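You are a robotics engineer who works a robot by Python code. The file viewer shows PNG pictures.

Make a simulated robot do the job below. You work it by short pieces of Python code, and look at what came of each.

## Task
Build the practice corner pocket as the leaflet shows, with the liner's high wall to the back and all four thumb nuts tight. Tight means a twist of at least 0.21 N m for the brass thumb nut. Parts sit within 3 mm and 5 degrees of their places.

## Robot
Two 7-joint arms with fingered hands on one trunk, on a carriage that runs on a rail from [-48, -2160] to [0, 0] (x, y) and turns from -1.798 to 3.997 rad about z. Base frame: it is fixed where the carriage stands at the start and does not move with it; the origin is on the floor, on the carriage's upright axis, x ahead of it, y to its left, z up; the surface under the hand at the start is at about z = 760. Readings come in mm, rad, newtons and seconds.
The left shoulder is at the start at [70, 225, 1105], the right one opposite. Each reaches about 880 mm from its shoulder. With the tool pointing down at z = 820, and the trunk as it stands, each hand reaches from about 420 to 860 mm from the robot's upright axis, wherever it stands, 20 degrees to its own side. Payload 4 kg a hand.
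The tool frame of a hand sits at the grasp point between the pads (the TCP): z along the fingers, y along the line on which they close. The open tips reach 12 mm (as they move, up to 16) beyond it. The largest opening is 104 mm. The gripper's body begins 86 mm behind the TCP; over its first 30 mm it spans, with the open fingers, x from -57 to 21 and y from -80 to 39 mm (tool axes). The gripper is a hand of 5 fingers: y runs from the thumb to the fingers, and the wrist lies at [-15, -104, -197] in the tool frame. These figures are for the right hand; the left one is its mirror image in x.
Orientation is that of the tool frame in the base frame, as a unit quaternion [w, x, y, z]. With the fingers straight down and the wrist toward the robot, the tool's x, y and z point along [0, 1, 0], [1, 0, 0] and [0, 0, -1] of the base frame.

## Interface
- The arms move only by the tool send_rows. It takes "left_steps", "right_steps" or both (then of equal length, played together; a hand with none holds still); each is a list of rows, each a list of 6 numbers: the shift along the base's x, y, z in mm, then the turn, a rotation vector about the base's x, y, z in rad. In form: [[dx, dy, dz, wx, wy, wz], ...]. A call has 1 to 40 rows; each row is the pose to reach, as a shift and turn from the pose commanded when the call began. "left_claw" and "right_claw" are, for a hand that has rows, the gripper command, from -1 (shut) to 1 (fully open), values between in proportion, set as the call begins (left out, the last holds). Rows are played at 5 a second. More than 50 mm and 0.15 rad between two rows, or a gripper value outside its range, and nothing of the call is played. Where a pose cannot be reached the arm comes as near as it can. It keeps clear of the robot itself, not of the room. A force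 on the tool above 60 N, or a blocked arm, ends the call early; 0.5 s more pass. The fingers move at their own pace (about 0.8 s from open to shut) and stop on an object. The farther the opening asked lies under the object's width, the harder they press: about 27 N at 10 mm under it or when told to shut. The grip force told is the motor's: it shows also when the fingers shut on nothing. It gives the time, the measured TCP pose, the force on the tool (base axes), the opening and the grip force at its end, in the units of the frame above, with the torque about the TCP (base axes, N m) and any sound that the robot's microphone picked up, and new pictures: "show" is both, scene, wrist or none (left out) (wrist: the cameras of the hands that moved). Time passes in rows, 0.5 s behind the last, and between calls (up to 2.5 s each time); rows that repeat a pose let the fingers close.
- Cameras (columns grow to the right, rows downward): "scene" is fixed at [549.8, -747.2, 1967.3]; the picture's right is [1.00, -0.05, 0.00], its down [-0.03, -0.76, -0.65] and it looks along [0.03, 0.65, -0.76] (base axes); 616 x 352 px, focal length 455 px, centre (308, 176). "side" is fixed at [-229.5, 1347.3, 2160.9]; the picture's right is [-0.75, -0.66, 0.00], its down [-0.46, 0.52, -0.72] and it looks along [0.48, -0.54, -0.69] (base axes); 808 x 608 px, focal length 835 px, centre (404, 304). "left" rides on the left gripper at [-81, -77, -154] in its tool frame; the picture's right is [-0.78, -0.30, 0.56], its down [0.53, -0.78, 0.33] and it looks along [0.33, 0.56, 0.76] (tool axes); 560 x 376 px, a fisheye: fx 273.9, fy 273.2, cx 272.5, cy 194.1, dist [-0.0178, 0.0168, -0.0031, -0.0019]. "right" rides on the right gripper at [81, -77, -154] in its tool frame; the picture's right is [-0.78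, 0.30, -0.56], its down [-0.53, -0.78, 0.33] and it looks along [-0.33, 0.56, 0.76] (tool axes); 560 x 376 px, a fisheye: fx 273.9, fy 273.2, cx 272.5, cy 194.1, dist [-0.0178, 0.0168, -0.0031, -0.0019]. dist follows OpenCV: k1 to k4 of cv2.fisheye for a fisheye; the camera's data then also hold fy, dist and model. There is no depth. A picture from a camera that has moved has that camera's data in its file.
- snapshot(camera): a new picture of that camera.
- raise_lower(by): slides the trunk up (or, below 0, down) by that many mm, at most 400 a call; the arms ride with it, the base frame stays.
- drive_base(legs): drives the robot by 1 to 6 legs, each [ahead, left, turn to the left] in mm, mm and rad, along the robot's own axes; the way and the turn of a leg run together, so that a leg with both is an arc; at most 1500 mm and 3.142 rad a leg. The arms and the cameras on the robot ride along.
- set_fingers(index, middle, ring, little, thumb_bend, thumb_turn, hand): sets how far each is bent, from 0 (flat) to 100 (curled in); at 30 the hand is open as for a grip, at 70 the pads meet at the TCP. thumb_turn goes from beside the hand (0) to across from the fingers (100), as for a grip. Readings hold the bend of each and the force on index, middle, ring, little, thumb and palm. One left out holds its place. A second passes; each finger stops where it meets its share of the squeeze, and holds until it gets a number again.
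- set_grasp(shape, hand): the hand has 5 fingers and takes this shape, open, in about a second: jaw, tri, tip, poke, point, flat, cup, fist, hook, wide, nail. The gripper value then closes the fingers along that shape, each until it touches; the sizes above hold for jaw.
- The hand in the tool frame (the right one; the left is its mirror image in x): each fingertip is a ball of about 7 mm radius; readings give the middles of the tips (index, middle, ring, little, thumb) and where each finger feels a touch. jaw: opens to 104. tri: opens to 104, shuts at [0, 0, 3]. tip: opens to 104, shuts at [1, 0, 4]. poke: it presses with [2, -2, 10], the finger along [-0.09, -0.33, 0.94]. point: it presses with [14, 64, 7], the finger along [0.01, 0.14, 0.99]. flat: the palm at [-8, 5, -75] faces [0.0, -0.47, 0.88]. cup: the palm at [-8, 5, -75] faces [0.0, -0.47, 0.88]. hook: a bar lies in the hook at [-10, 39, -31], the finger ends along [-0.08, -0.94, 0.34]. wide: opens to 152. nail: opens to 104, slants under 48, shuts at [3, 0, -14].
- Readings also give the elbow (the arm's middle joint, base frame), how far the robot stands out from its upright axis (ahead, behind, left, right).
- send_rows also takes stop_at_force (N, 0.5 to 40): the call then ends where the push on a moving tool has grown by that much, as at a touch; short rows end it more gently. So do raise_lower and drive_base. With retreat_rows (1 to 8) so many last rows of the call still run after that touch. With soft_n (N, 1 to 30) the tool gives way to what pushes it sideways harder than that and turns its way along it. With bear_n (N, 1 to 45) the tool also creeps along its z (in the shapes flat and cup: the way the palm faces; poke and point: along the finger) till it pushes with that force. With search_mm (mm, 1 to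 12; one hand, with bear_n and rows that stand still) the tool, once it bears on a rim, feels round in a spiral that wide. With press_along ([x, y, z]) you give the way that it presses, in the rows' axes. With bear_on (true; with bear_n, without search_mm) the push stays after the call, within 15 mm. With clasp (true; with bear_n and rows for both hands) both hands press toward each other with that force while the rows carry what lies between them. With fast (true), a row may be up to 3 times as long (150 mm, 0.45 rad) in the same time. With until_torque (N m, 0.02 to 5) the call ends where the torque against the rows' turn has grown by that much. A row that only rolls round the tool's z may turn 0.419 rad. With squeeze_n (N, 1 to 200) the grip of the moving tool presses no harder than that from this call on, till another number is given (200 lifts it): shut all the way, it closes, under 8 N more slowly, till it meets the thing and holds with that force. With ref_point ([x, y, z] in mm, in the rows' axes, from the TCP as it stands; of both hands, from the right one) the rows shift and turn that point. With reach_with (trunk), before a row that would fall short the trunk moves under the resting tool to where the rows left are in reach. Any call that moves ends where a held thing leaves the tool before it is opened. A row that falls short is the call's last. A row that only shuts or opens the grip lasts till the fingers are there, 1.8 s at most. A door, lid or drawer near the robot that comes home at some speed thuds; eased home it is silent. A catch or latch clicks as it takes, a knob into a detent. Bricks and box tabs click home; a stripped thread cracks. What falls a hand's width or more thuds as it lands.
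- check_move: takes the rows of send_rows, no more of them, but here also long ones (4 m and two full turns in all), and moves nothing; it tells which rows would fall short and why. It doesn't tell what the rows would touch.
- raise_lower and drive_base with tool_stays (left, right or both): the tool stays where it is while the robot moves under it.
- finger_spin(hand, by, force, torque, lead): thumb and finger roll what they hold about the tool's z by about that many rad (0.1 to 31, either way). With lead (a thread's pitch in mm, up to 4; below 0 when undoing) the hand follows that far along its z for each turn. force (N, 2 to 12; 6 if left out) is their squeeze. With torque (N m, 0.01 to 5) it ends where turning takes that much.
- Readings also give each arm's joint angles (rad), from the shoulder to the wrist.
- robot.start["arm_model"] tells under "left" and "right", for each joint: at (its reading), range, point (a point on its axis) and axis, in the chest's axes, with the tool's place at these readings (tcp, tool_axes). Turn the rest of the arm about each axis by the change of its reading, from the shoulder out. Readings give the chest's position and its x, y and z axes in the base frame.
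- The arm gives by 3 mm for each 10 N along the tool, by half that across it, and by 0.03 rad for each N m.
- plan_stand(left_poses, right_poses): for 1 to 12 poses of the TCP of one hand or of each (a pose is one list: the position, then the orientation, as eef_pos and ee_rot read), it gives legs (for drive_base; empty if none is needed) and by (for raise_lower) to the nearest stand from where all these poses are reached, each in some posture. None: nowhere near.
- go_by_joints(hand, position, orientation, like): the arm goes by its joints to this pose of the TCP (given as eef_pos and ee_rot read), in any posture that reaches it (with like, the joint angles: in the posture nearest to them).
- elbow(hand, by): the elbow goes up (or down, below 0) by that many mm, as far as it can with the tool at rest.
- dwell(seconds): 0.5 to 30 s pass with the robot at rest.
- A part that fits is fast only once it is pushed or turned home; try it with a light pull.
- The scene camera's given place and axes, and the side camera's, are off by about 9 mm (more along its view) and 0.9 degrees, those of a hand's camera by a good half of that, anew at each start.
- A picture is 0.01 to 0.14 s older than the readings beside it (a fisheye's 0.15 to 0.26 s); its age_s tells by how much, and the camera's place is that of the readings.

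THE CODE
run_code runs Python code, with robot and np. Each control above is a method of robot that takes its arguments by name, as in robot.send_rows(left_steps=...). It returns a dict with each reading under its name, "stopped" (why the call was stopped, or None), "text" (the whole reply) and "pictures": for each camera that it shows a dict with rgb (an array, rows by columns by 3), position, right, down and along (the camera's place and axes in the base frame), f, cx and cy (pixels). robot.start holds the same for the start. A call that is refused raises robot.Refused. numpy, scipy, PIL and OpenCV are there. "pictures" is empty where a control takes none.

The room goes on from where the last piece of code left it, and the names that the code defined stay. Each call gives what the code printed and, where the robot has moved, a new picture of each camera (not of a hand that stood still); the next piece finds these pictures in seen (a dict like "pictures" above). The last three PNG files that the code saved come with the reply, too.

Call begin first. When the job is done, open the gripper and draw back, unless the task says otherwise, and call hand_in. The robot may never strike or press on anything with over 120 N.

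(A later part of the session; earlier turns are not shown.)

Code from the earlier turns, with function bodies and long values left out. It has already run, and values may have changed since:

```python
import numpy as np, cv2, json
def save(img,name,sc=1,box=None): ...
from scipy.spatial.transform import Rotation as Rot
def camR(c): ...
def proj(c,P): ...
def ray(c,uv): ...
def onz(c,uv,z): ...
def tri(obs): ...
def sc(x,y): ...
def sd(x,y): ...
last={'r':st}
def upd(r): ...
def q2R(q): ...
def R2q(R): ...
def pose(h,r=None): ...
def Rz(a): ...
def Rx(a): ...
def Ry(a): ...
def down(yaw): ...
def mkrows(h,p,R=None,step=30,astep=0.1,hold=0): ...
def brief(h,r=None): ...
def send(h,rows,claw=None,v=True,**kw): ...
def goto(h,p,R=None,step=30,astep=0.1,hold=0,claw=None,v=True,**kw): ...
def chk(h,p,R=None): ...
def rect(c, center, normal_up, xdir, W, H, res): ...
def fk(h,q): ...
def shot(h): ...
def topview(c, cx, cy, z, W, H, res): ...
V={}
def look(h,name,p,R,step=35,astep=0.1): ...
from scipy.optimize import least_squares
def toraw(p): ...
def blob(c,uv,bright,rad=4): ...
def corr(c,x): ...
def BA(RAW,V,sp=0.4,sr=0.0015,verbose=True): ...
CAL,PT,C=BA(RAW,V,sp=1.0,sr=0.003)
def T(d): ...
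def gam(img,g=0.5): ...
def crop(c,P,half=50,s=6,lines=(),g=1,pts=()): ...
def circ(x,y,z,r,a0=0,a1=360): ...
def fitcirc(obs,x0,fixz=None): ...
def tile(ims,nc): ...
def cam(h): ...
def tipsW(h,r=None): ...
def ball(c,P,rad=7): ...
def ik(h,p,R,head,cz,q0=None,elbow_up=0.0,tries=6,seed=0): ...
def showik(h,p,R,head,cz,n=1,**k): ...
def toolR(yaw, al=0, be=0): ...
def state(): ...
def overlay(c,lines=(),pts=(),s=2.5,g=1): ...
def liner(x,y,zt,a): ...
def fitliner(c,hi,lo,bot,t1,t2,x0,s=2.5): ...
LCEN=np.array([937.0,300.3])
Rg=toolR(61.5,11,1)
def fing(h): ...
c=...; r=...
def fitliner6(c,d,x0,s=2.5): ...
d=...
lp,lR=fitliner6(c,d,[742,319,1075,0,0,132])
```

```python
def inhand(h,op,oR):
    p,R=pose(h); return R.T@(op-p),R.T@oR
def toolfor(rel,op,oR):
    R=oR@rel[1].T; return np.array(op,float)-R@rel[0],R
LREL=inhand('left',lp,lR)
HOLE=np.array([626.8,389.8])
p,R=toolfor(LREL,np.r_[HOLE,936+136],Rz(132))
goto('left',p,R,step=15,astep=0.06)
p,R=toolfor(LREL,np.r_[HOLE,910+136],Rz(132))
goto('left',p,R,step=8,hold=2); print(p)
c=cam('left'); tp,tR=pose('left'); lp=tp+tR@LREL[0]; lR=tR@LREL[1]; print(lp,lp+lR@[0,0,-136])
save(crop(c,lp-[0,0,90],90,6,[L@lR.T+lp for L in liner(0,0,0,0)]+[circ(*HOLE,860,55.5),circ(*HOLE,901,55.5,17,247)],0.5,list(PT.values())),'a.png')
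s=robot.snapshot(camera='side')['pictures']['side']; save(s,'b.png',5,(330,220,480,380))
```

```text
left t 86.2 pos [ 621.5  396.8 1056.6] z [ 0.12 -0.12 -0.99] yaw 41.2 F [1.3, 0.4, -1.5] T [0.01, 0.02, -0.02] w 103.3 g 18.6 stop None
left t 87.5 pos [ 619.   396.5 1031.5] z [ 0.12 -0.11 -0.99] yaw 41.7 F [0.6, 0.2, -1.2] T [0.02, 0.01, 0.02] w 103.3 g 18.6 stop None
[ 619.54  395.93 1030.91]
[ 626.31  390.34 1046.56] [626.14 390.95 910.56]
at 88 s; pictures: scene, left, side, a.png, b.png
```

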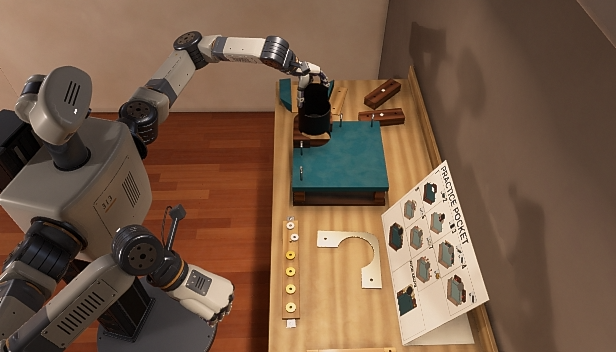

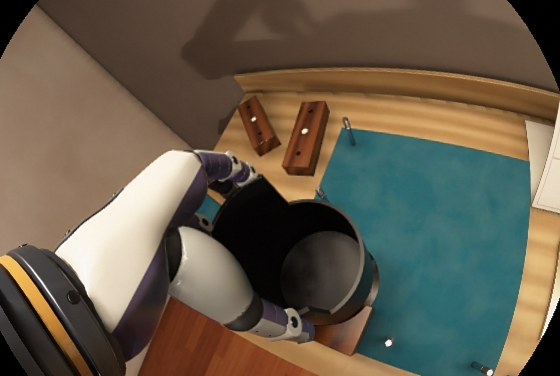

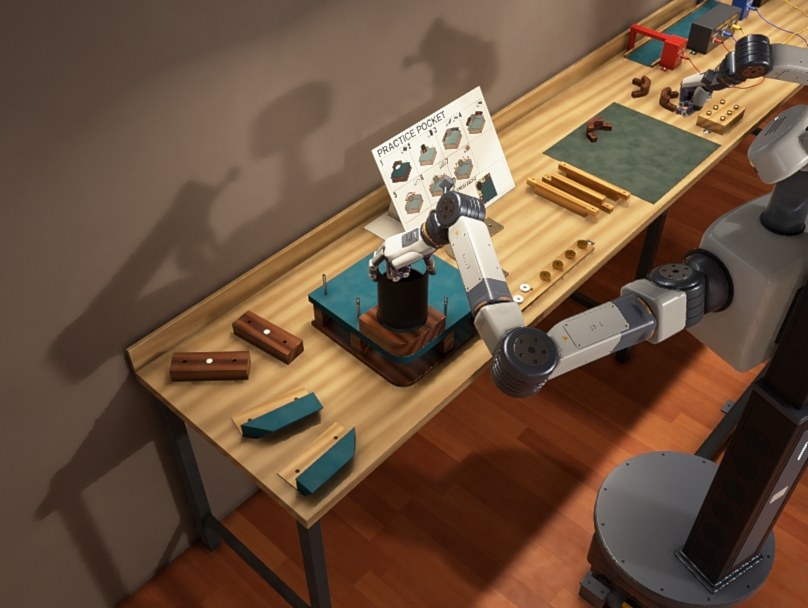

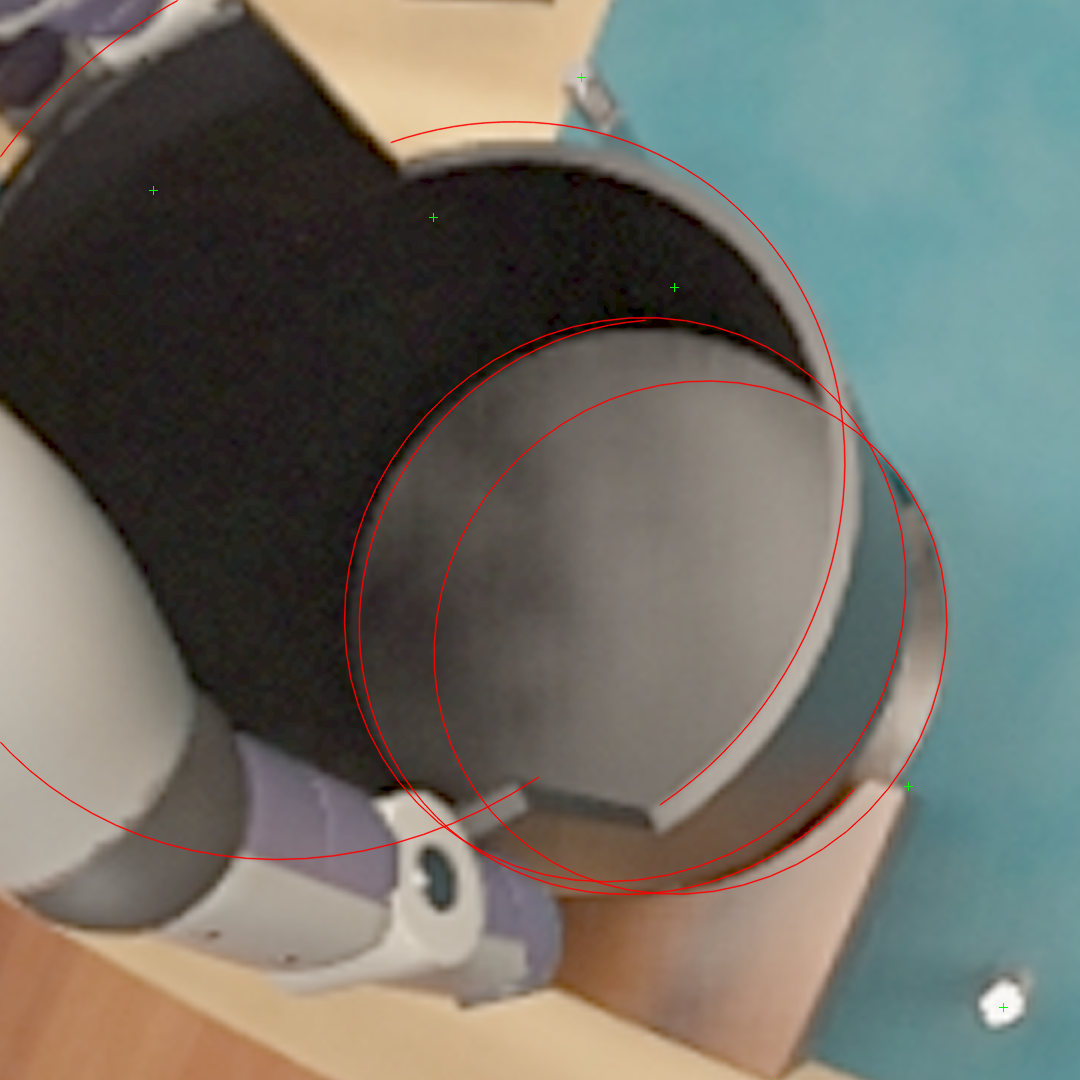

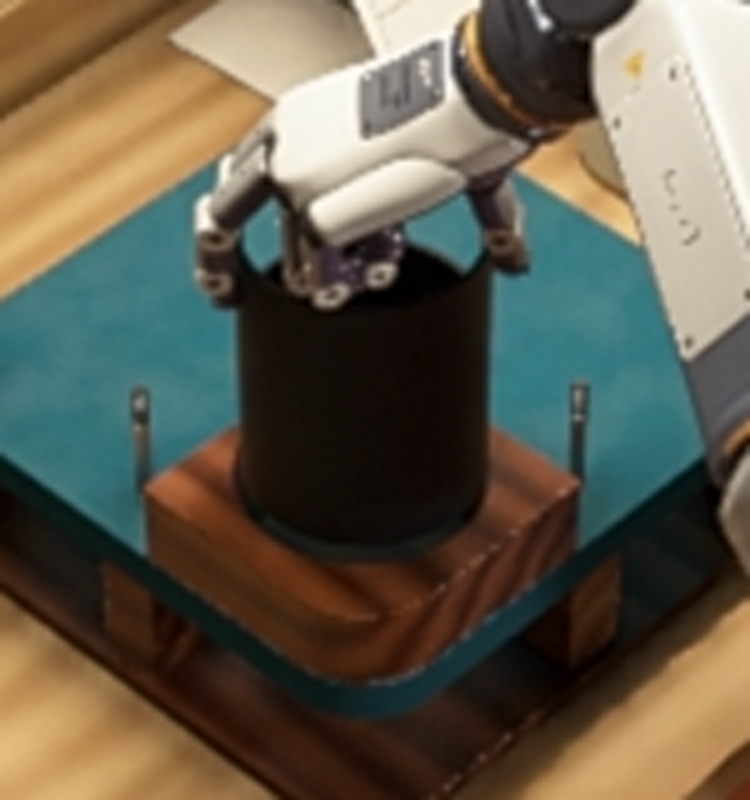

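```python
d=dict(hi=[(533,555),(560,503),(600,466)],lo=[(760,497),(830,512),(890,560),(914,630),(905,690),(870,748)],bot=[(933,680),(915,750),(870,795),(815,811)],floor=[(700,700),(720,640),(770,592),(835,577),(885,595),(710,750)],t1=(652,437),t2=(775,775),l1=(716,507),l2=(829,786))
lp,lR=fitliner6(c,d,[627,390,1046,0,0,132]); bot=lp+lR@[0,0,-136]; print(bot)
print(c['tR'].T@(c['position']-c['tp']))
e=HOLE-bot[:2]
send('left',[[e[0],e[1],0,0,0,0]]*2)
r=send('left',[[0,0,-5*(i+1),0,0,0] for i in range(14)],stop_at_force=3); fing('left')
```

```text
[ 624.8   388.14 1046.23] [0.27 0.16] [132.18  51.06  99.    50.68] [-0.6  0.9 -0.   0.  -0.9  0.4  1.   0.5 -0.3 -0.5 -0.6 -0.2 -0.3  0.4 -1.2 -0.7  0.8  1.1  1.2 -0.   0.6  0.4 -0.6  0.4 -0.1 -0.   0.2  0.5 -1.
  1.7]
[624.41 388.77 910.23]
[ -86.35  -76.66 -153.94]
left t 88.3 pos [ 622.1  396.1 1031.1] z [ 0.13 -0.11 -0.99] yaw 41.7 F [0.1, -0.9, -2.0] T [0.02, 0.01, -0.02] w 103.3 g 18.5 stop None
left t 89.6 pos [ 621.8  396.1 1022.7] z [ 0.13 -0.11 -0.99] yaw 41.7 F [-0.5, -0.8, -1.8] T [0.01, 0.03, -0.02] w 103.2 g 18.4 stop stopped in row 4 (left hand): the force on the tool changed by as much as was asked; the commanded pose now lies on the row's line, as far along as the tool got
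  bend [33.0, 32.0, 95.0, 96.0, 36.0, 96.0] ff [11.1, 7.1, 0.0, 0.0, 19.0, 0.0] w 103.2 g 18.4
  tips [[-8.1, 58.5, 0.7], [11.0, 55.0, 6.0], [24.9, -6.5, -55.3], [36.0, -7.9, -62.6], [-4.3, -59.8, 1.3]]
   left_touch [[-8.6, 53.4, -4.8], [9.1, 50.7, 7.3], None, None, [-3.9, -51.5, -13.7]]
at 90 s; pictures: scene, left, side
```

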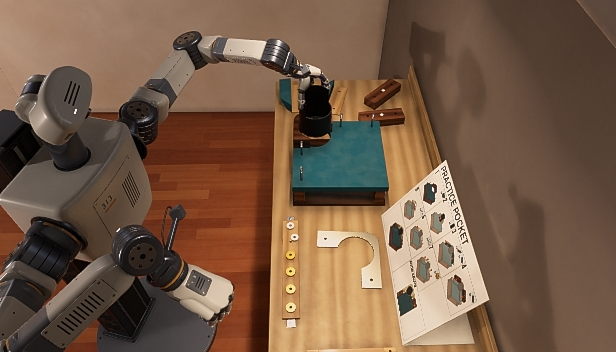

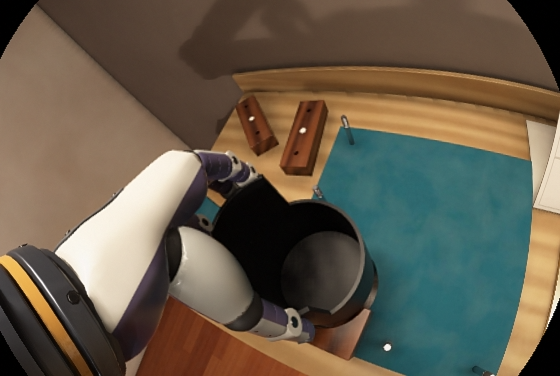

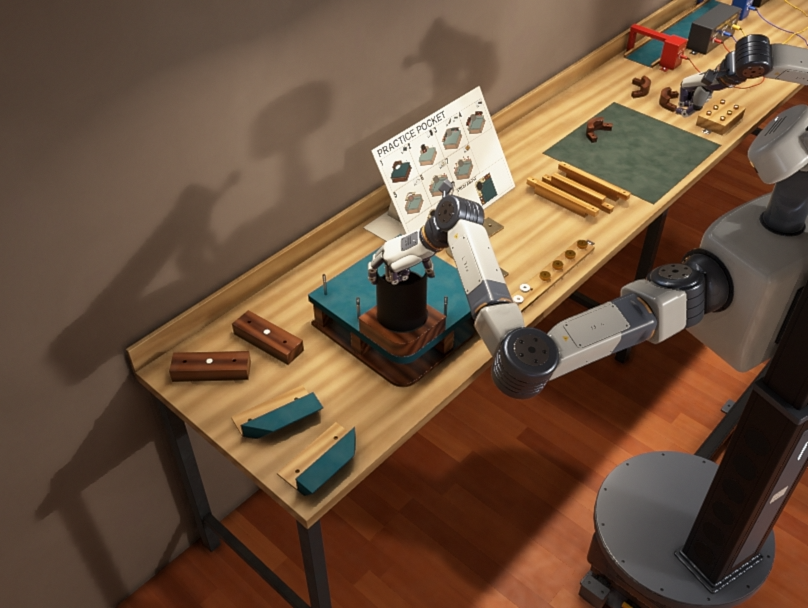

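```python
c=cam('left')
lp,lR=fitliner6(c,d,[627,390,1036,0,0,132]); bot=lp+lR@[0,0,-136]; print(bot)
save(tile([topview(c,627,390,901,170,170,5),crop(c,bot,85,5,[circ(*HOLE,860,55.5),circ(*HOLE,901,55.5,17,247)],0.5,list(PT.values()))],2),'a.png')
s=robot.snapshot(camera='side')['pictures']['side']; s2=robot.snapshot(camera='scene')['pictures']['scene']
save(tile([gam(cv2.resize(s['rgb'][280:370,350:455],None,fx=8,fy=8,interpolation=cv2.INTER_CUBIC),0.6),gam(cv2.resize(s2['rgb'][95:160,285:350],None,fx=11,fy=11,interpolation=cv2.INTER_CUBIC),0.6)],2),'b.png')
```

```text
[ 628.61  387.87 1038.56] [ 0.2  -0.31] [132.19  51.06  99.    50.68] [-0.6  0.9 -0.   0.  -0.9  0.4  1.   0.5 -0.3 -0.5 -0.6 -0.2 -0.3  0.4 -1.2 -0.7  0.8  1.1  1.2 -0.   0.6  0.4 -0.6  0.4 -0.1 -0.   0.2  0.5 -1.
  1.7]
[629.34 388.34 902.56]
at 90 s; pictures: a.png, b.png
```

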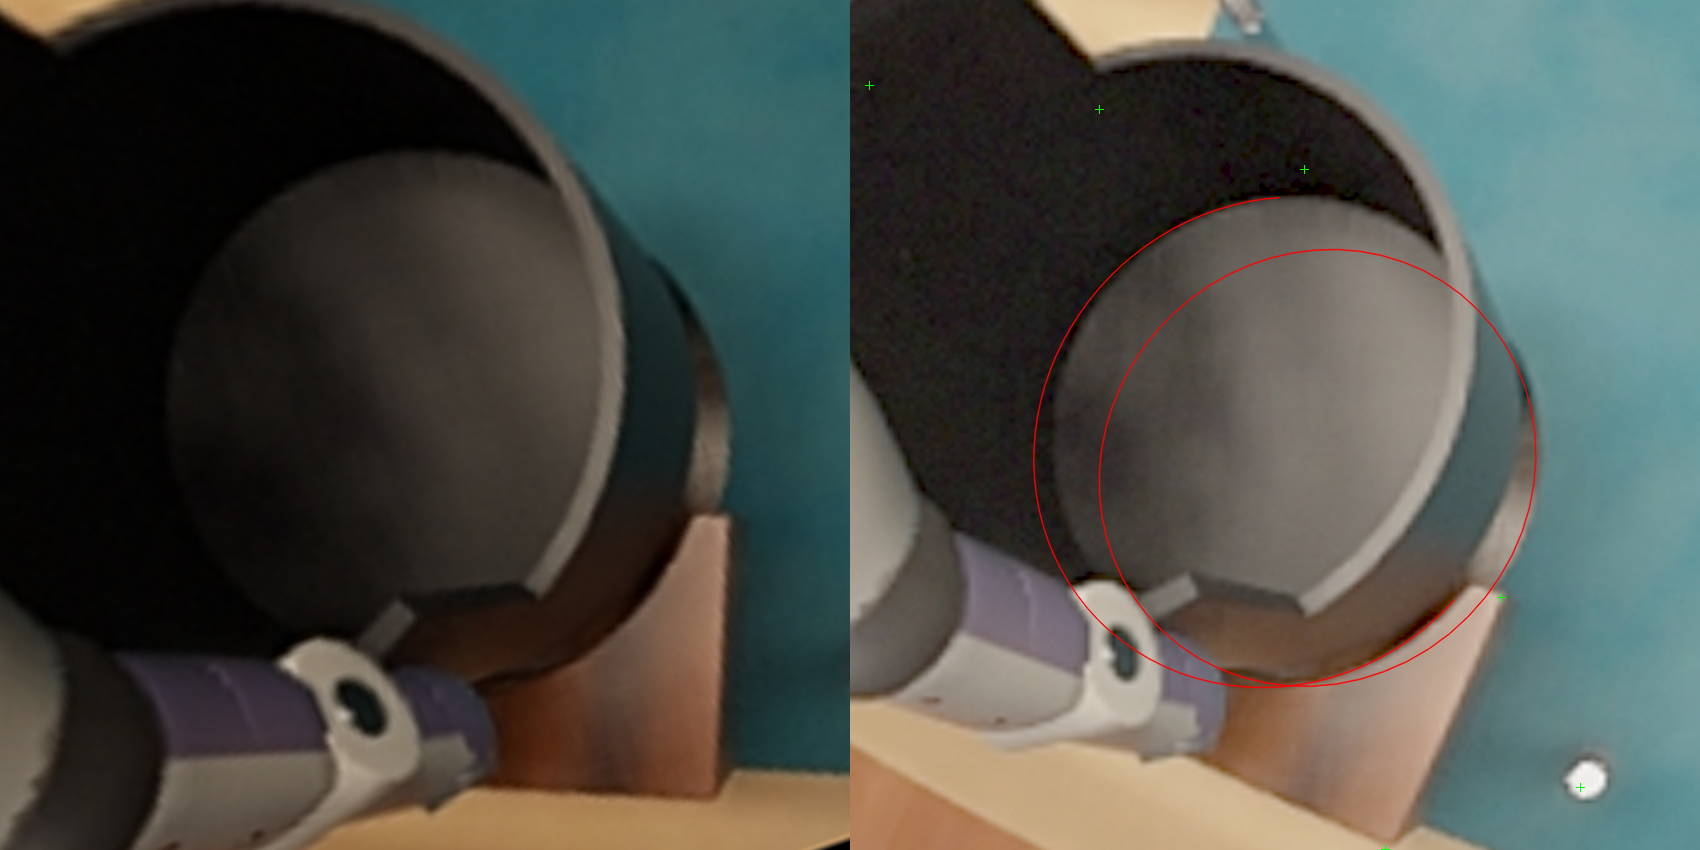

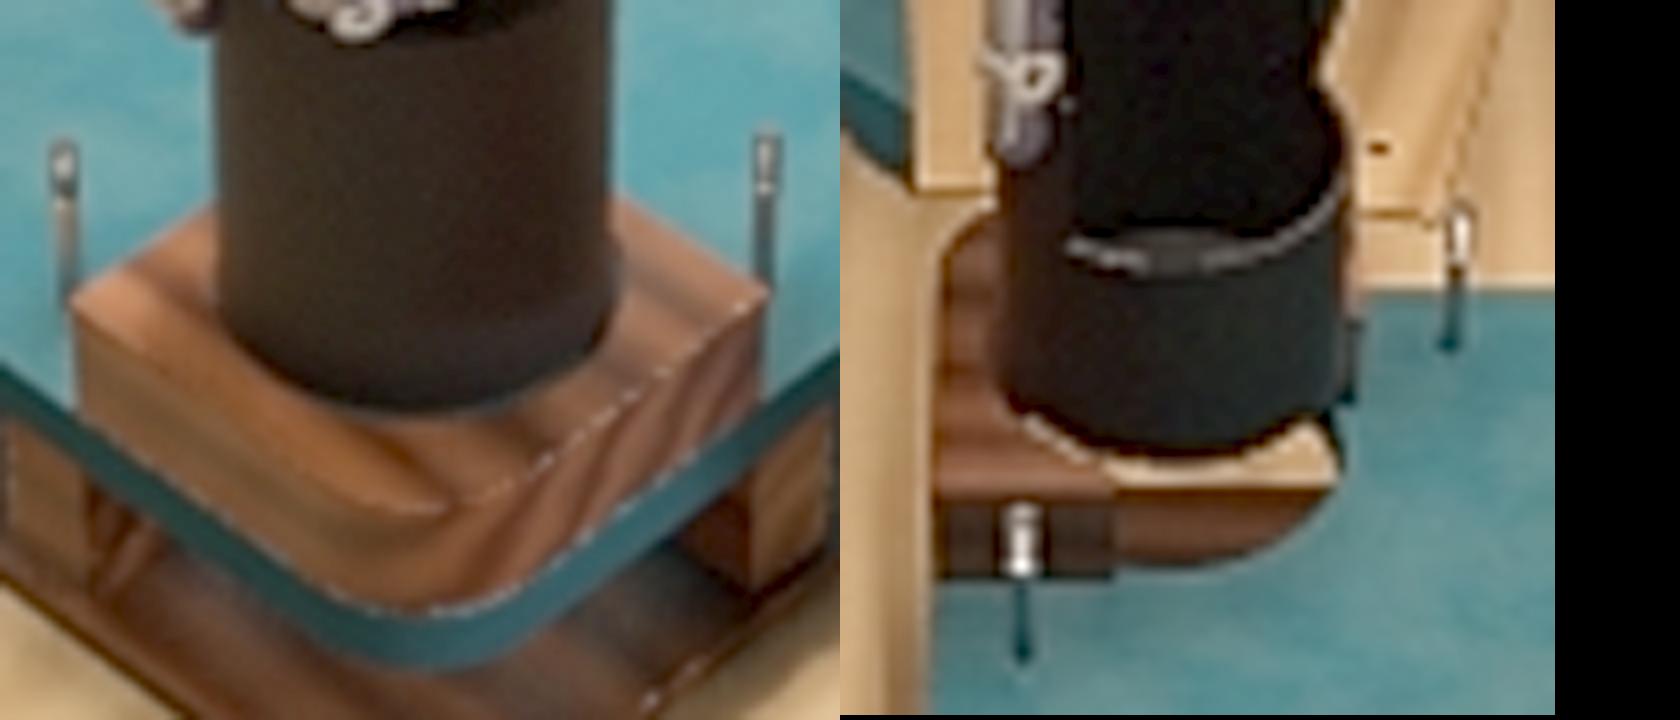

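```python
send('left',[[0,0,2,0,0,0],[-1.1,-0.8,2,0,0,0],[-1.1,-0.8,2,0,0,0]])
r=send('left',[[0,0,-3*(i+1),0,0,0] for i in range(24)],stop_at_force=3); fing('left')
c=cam('left')
lp,lR=fitliner6(c,d,[627,390,pose('left')[0][2]+15,0,0,132]); bot=lp+lR@[0,0,-136]; print(bot)
save(tile([topview(c,627,390,901,170,170,5),crop(c,bot,85,5,[circ(*HOLE,860,55.5),circ(*HOLE,901,55.5,17,247)],0.5,list(PT.values()))],2),'a.png')
```

```text
left t 90.3 pos [ 621.5  395.4 1024.2] z [ 0.13 -0.11 -0.99] yaw 41.7 F [0.1, 0.1, -1.3] T [0.0, -0.03, 0.01] w 103.2 g 18.6 stop None
left t 95.4 pos [620.5 395.4 952.2] z [ 0.13 -0.11 -0.99] yaw 41.7 F [-0.4, 0.1, -1.3] T [0.01, -0.01, -0.02] w 103.2 g 18.4 stop None
  bend [33.0, 32.0, 95.0, 96.0, 36.0, 96.0] ff [11.1, 6.9, 0.1, 0.0, 18.5, 0.0] w 103.2 g 18.4
  tips [[-8.1, 58.5, 0.7], [12.4, 55.7, 6.0], [24.9, -6.5, -55.3], [36.0, -7.9, -62.6], [-4.3, -59.8, 1.3]]
   left_touch [[-7.9, 53.2, -5.0], [9.1, 50.7, 6.8], None, None, [-3.6, -52.1, -13.8]]
[625.49 388.17 968.01] [ 0.33 -0.22] [132.12  51.06  99.    50.68] [-0.6  0.9 -0.   0.  -0.9  0.4  1.   0.5 -0.3 -0.5 -0.6 -0.2 -0.3  0.4 -1.2 -0.7  0.8  1.1  1.2 -0.   0.6  0.4 -0.6  0.4 -0.1 -0.   0.2  0.5 -1.
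  1.7]
[626.01 388.96 832.02]
at 95 s; pictures: scene, left, side, a.png
```

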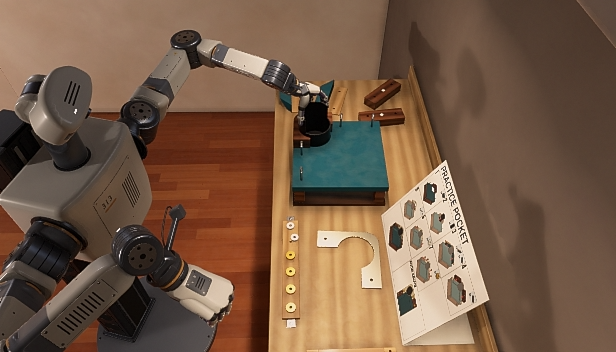

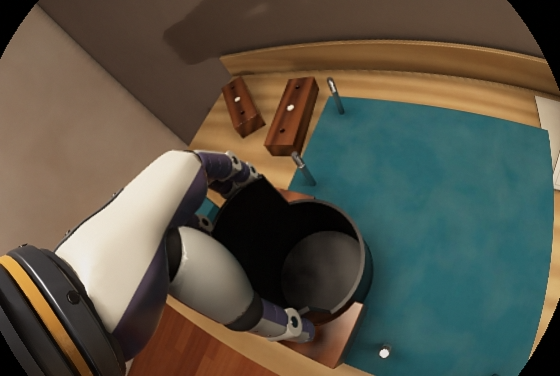

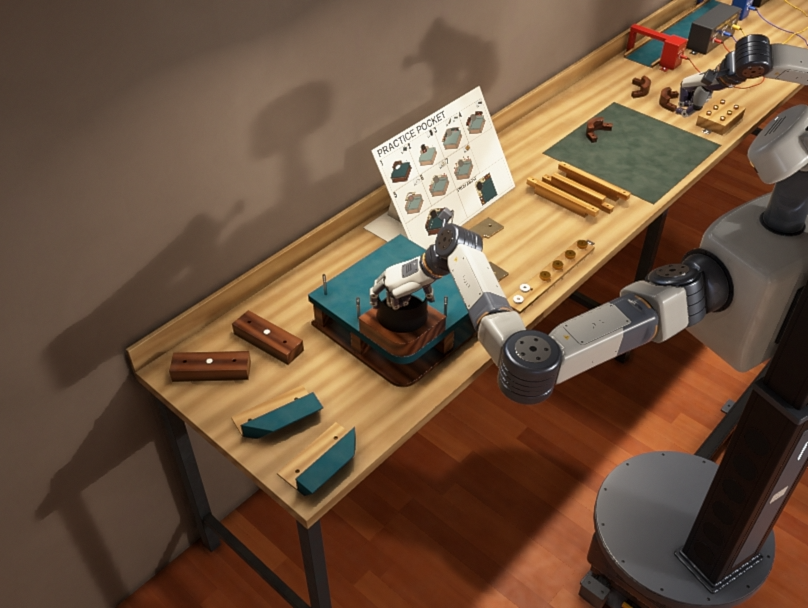

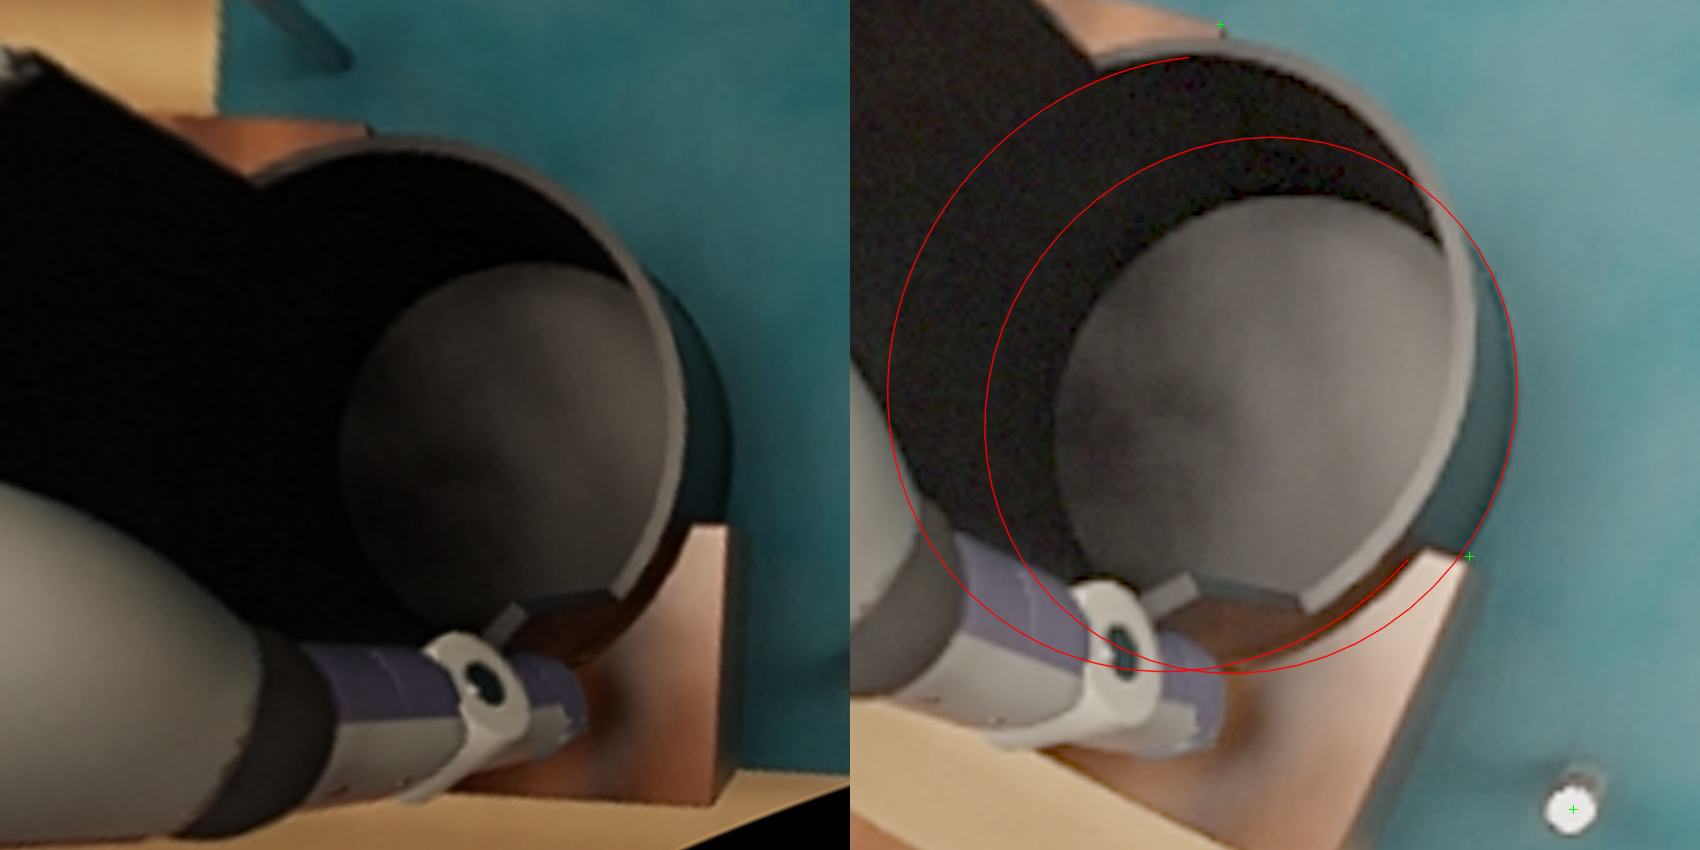

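```python
r=send('left',[[0,0,-3*(i+1),0,0,0] for i in range(14)],stop_at_force=2.5); fing('left'); print(tipsW('left'))
for s in [6,2,1]:
    send('left',[[0,0,0,0,0,0]]*3,squeeze_n=s); fing('left')
r=upd(robot.set_fingers(hand='left',index=24,middle=24,thumb_bend=22)); brief('left'); fing('left')
send('left',[[0,0,10*(i+1),0,0,0] for i in range(8)]+[[0,0,80,0,0,0]]*2)
c=cam('left')
save(crop(c,[627,390,880],90,6,liner(*HOLE,906,132)[:2],0.5,list(PT.values())),'a.png')
```

```text
left t 97.1 pos [620.5 395.6 940.8] z [ 0.13 -0.11 -0.99] yaw 41.7 F [0.5, 0.6, -1.2] T [0.01, 0.0, 0.04] w 103.1 g 18.1 stop stopped in row 6 (left hand): the force on the tool changed by as much as was asked; the commanded pose now lies on the row's line, as far along as the tool got
  bend [33.0, 32.0, 95.0, 96.0, 36.0, 96.0] ff [11.1, 7.2, 0.0, 0.0, 17.9, 0.0] w 103.1 g 18.1
  tips [[-8.1, 58.5, 0.7], [12.4, 55.7, 6.0], [24.9, -6.5, -55.3], [36.0, -7.9, -62.6], [-4.3, -59.8, 1.3]]
   left_touch [[-8.2, 53.7, -4.9], [8.7, 50.1, 7.5], None, None, [-4.6, -52.5, -14.2]]
[[669.58 428.41 942.68]
 [654.78 441.1  933.97]
 [592.39 415.85 991.  ]
 [583.17 423.94 996.3 ]
 [578.8  352.54 939.  ]]
left t 97.9 pos [620.6 395.7 941.1] z [ 0.13 -0.11 -0.99] yaw 41.8 F [-0.1, -0.1, -1.3] T [0.02, -0.06, -0.01] w 104.1 g 9.2 stop None
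  bend [33.0, 32.0, 95.0, 96.0, 35.0, 96.0] ff [5.4, 3.7, 0.1, 0.1, 9.3, 0.1] w 104.1 g 9.2
  tips [[-8.1, 58.5, 0.7], [12.2, 55.2, 7.4], [24.9, -6.5, -55.3], [36.0, -7.9, -62.6], [-2.2, -61.3, 1.0]]
   left_touch [[-8.6, 53.2, -6.5], [9.8, 51.0, 7.6], None, None, [-3.6, -51.7, -14.3]]
left t 98.9 pos [620.5 396.9 941.3] z [ 0.13 -0.11 -0.99] yaw 41.7 F [0.5, 0.8, -1.8] T [0.01, -0.01, -0.02] w 104.5 g 5.7 stop None
  bend [32.0, 32.0, 95.0, 96.0, 36.0, 97.0] ff [3.4, 2.6, 0.0, 0.0, 5.8, 0.0] w 104.5 g 5.7
  tips [[-7.7, 59.7, 0.9], [12.5, 55.2, 6.4], [24.9, -6.5, -55.3], [36.0, -7.9, -62.6], [-2.6, -59.7, 0.9]]
   left_touch [[-9.6, 53.7, -8.2], [10.3, 51.2, 6.4], None, None, [-3.2, -51.1, -14.8]]
left t 99.7 pos [620.6 397.2 941. ] z [ 0.13 -0.11 -0.99] yaw 41.7 F [1.7, 0.4, -1.5] T [0.05, -0.06, 0.02] w 104.4 g 4.1 stop None
  bend [31.0, 32.0, 95.0, 96.0, 38.0, 98.0] ff [2.0, 1.8, 0.0, 0.1, 3.0, 0.0] w 104.4 g 4.1
  tips [[-7.7, 59.7, 0.9], [12.5, 55.2, 6.4], [24.9, -6.5, -55.3], [36.0, -7.9, -62.6], [-2.8, -58.8, 1.2]]
   left_touch [[-8.7, 54.1, -12.2], [10.7, 51.2, 5.6], None, None, [-3.3, -51.2, -12.6]]
left t 100.9 pos [620.2 396.9 941.7] z [ 0.13 -0.11 -0.99] yaw 41.7 F [0.6, 1.3, 0.8] T [0.01, -0.02, 0.02] w 109.0 g 0.1 stop None
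  bend [30.0, 28.0, 95.0, 96.0, 27.0, 95.0] ff [0.0, 0.0, 0.0, 0.1, 0.0, 0.0] w 109.0 g 0.1
  tips [[-7.3, 61.0, -0.1], [10.4, 62.6, 5.2], [24.9, -6.5, -55.3], [36.0, -7.9, -62.6], [-4.2, -62.4, 1.2]]
left t 103.5 pos [ 619.9  397.3 1022.6] z [ 0.13 -0.11 -0.99] yaw 41.7 F [-0.4, 0.7, -0.7] T [0.04, 0.01, -0.01] w 106.0 g 0.2 stop None
at 103 s; pictures: scene, left, side, a.png
```

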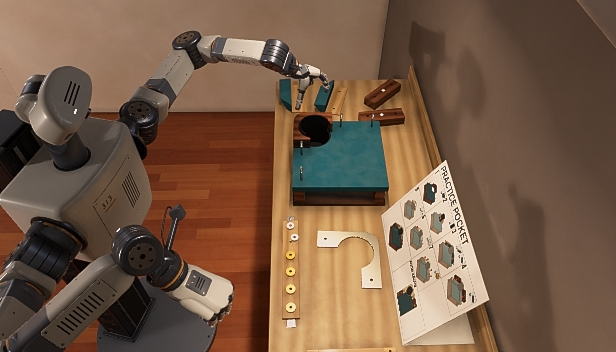

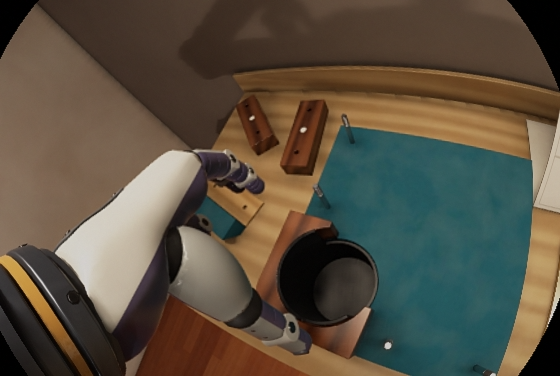

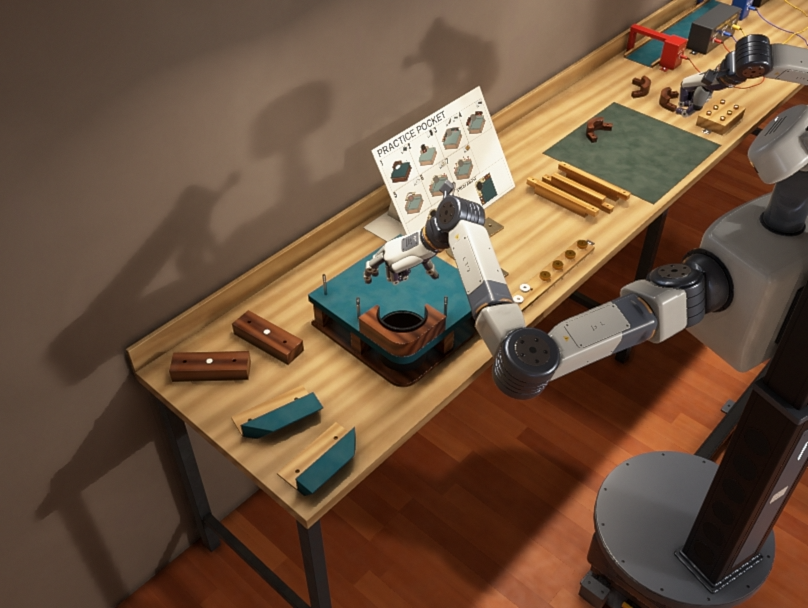

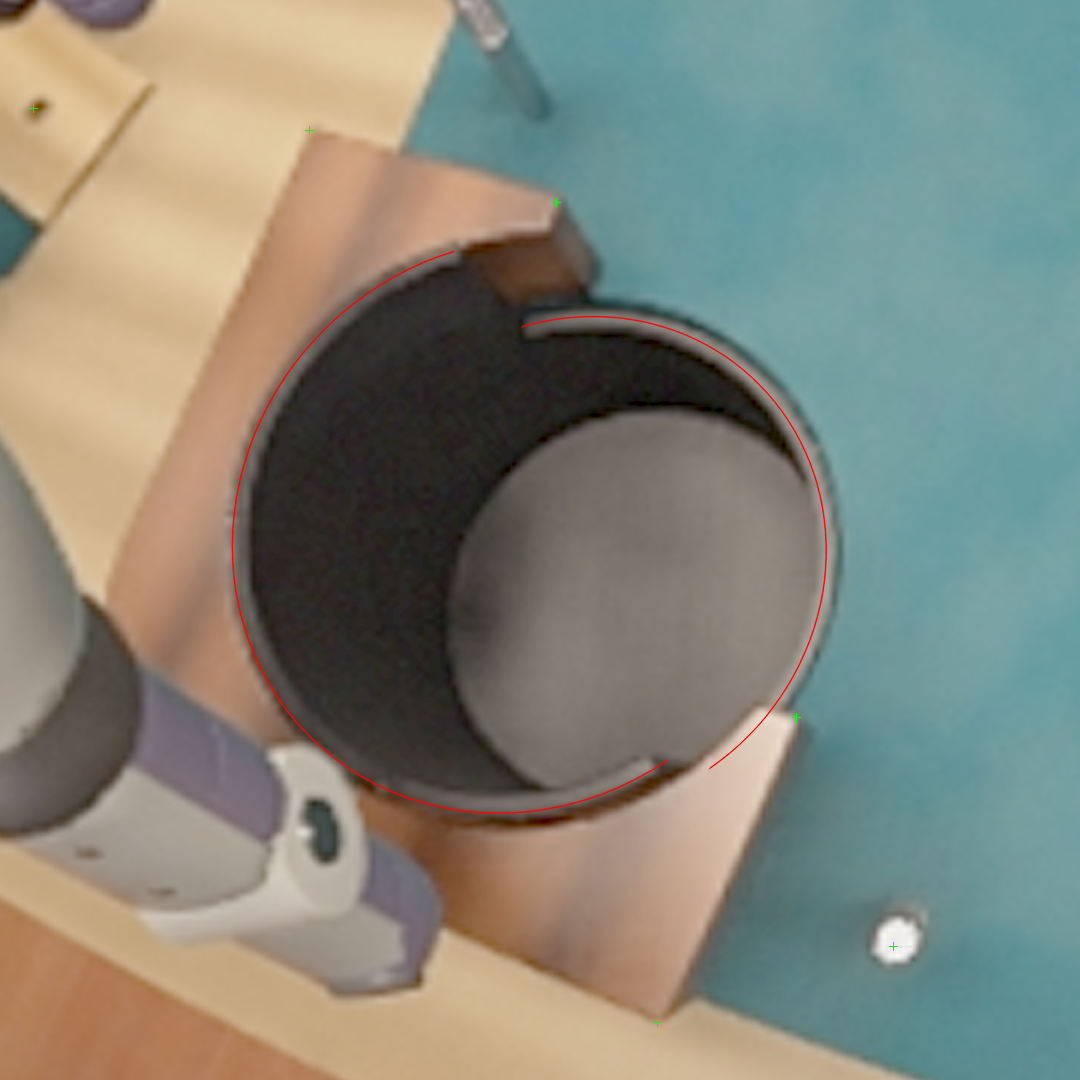

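```python
print(last['r']['text'][:100])
c1c=[T(dict(l2=a,l1=b,l3=e))[0] for a,b,e in [((668,788),(613,811),(489,790)),((664,861),(616,871),(483,837)),((853,907),(757,878),(583,893)),((979,827),(838,810),(673,857))]]
c2c=[T(dict(l2=a,l6=b))[0] for a,b in [((738,491),(638,330)),((781,590),(629,396)),((977,656),(689,481)),((1007,566),(752,456))]]
def frame(h1,h2):
    u=(h2-h1)[:2]; u=u/np.linalg.norm(u); return (h1+h2)/2,np.array([[u[0],-u[1],0],[u[1],u[0],0],[0,0,1]])
for cc,a,b in [(c1c,'c1h1','c1h2'),(c2c,'c2h1','c2h2')]:
    o,R=frame(PT[a],PT[b]); print(o,np.degrees(np.arctan2(R[1,0],R[0,0])),np.linalg.norm(PT[a]-PT[b]))
    for q in cc: print('  ',q,R.T@(q-o))
send('left',[[0]*6],squeeze_n=200,v=False)
upd(robot.set_grasp(shape='jaw',hand='left'))
goto('left',[580,640,1000],down(25),step=35,hold=3); V['c1']=cam('left')
goto('left',[600,720,920],down(10),step=30,hold=3); V['c2']=cam('left')
state()
save(overlay(V['c1'],[],list(PT.values())+c1c+c2c),'a.png'); save(overlay(V['c2'],[],list(PT.values())+c1c+c2c),'b.png')
```

```text
time: 103.5
left_eef_pos: [619.9, 397.3, 1022.6]
left_ee_rot: [0.082, 0.409, 0.909, -0.024]
left_for
[582.13 709.09 766.52] -90.28739526687606 110.7009816575035
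   [552.12 794.82 798.77] [-85.58 -30.45  32.25]
   [505.18 797.27 790.99] [-87.79 -77.39  24.47]
   [506.83 675.16 795.41] [ 34.31 -75.14  28.9 ]
   [552.75 623.42 770.78] [ 85.82 -28.95   4.26]
[736.46 687.31 767.52] -107.30238792263792 109.81023900191167
   [733.45 776.79 799.38] [-84.53 -29.49  31.86]
   [674.87 743.91 792.84] [-35.72 -75.64  25.32]
   [639.38 628.87 797.41] [ 84.67 -75.3   29.88]
   [688.17 619.51 761.84] [ 79.09 -25.94  -5.68]
left t 107.8 pos [580.3 638.4 998.1] z [-0. -0. -1.] yaw 25.2 F [-0.2, 0.4, 0.2] T [0.0, -0.02, 0.0] w 96.4 g 0.1 stop None
left t 110.2 pos [599.4 719.8 921.3] z [-0.  0. -1.] yaw 9.8 F [-0.5, -0.6, 0.6] T [0.0, 0.05, -0.02] w 96.4 g 0.1 stop None
base [0.4, -2.1, -0.296] deg -17.0 chest [-0.3, -0.5, 1121.0] stop None
   left [599.4, 719.8, 921.3] q [1.255, 1.599, -1.295, 0.696, 1.916, -0.974, -0.534] elb [243.2, 516.0, 1125.4]
   right [392.5, -358.1, 1133.5] q [2.335, 1.028, -1.768, 2.072, -1.562, 1.461, -2.112] elb [52.4, -547.4, 1253.3]
at 111 s; pictures: scene, left, side, a.png, b.png
```

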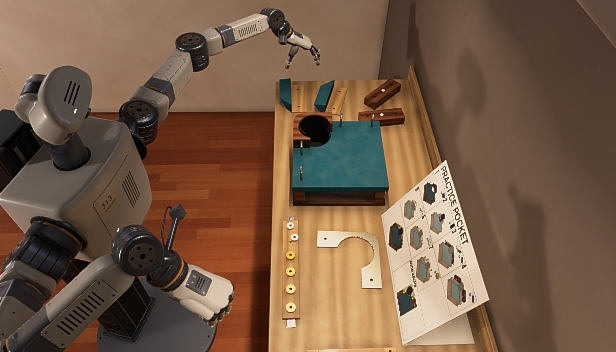

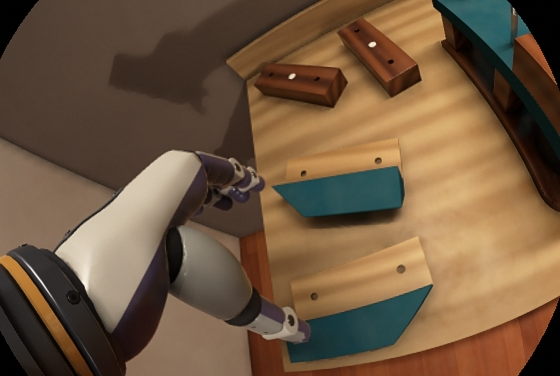

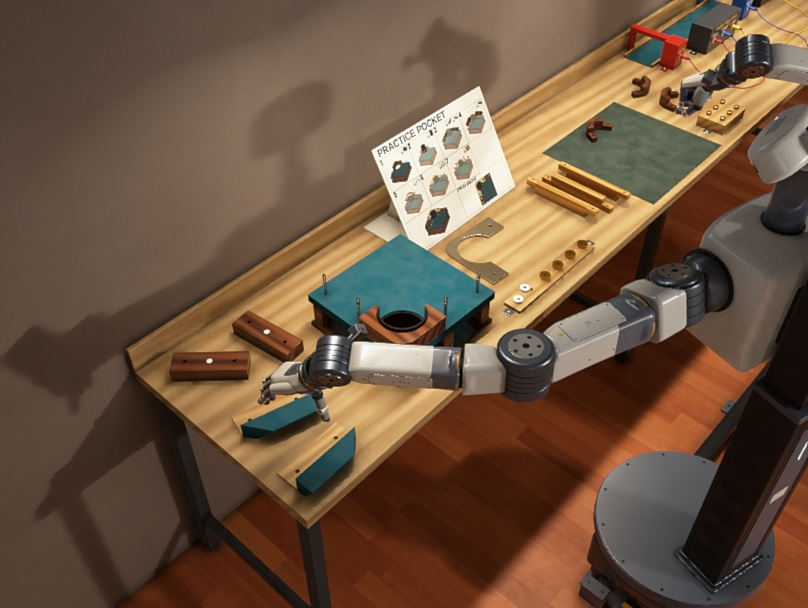

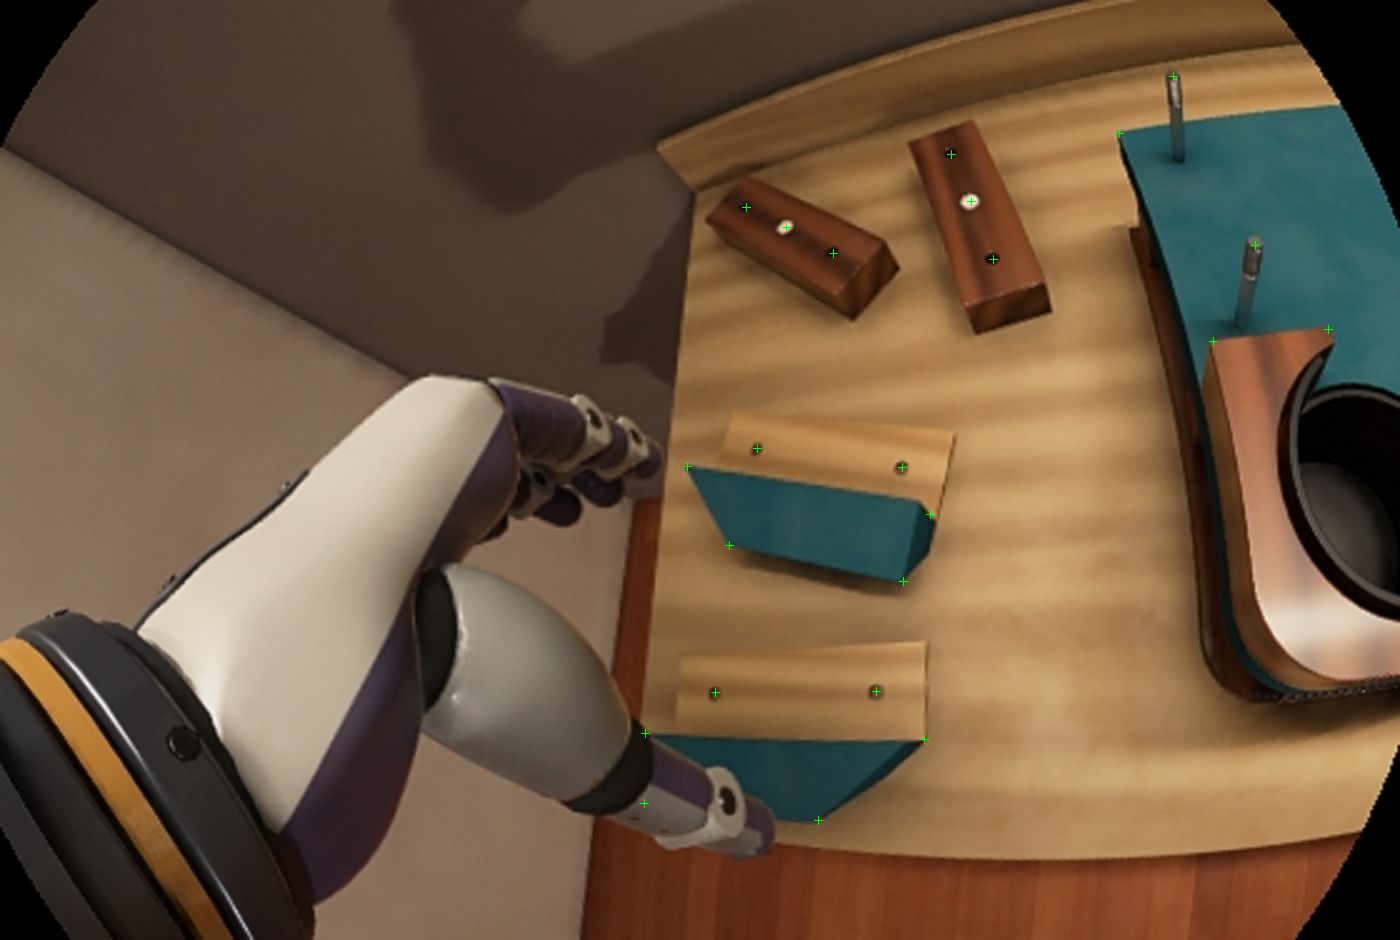

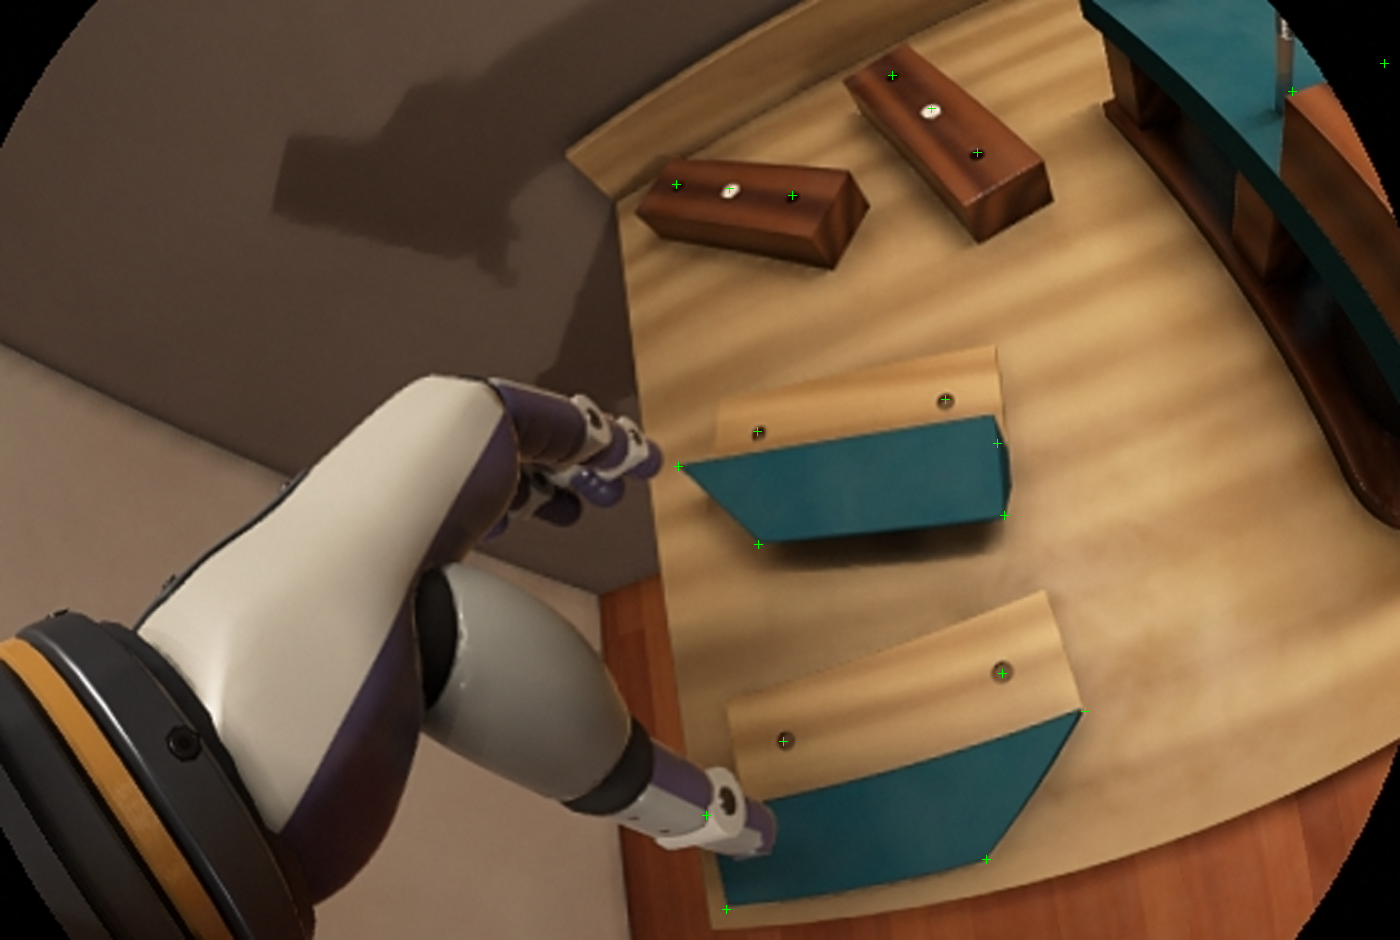

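```python
o2,R2=frame(PT['c2h1'],PT['c2h2']); o1,R1=frame(PT['c1h1'],PT['c1h2'])
ims=[]
for k in ['l6','l5','l3','l1']:
    im=gam(rect(C[k],o2+R2@[85,-25,15],[0,0,1],R2[:,1],130,70,6),0.5)
    for y in range(-80,41,10): cv2.line(im,(int((y+25+65)*6),0),(int((y+25+65)*6),12 if y else 30),(255,0,0),1)
    for z in range(-10,50,10): cv2.line(im,(0,int((35+15-z)*6)),(12 if z else 30,int((35+15-z)*6)),(255,0,0),1)
    ims.append(im)
save(tile(ims,2),'a.png')
```

```text
at 111 s; pictures: a.png
```

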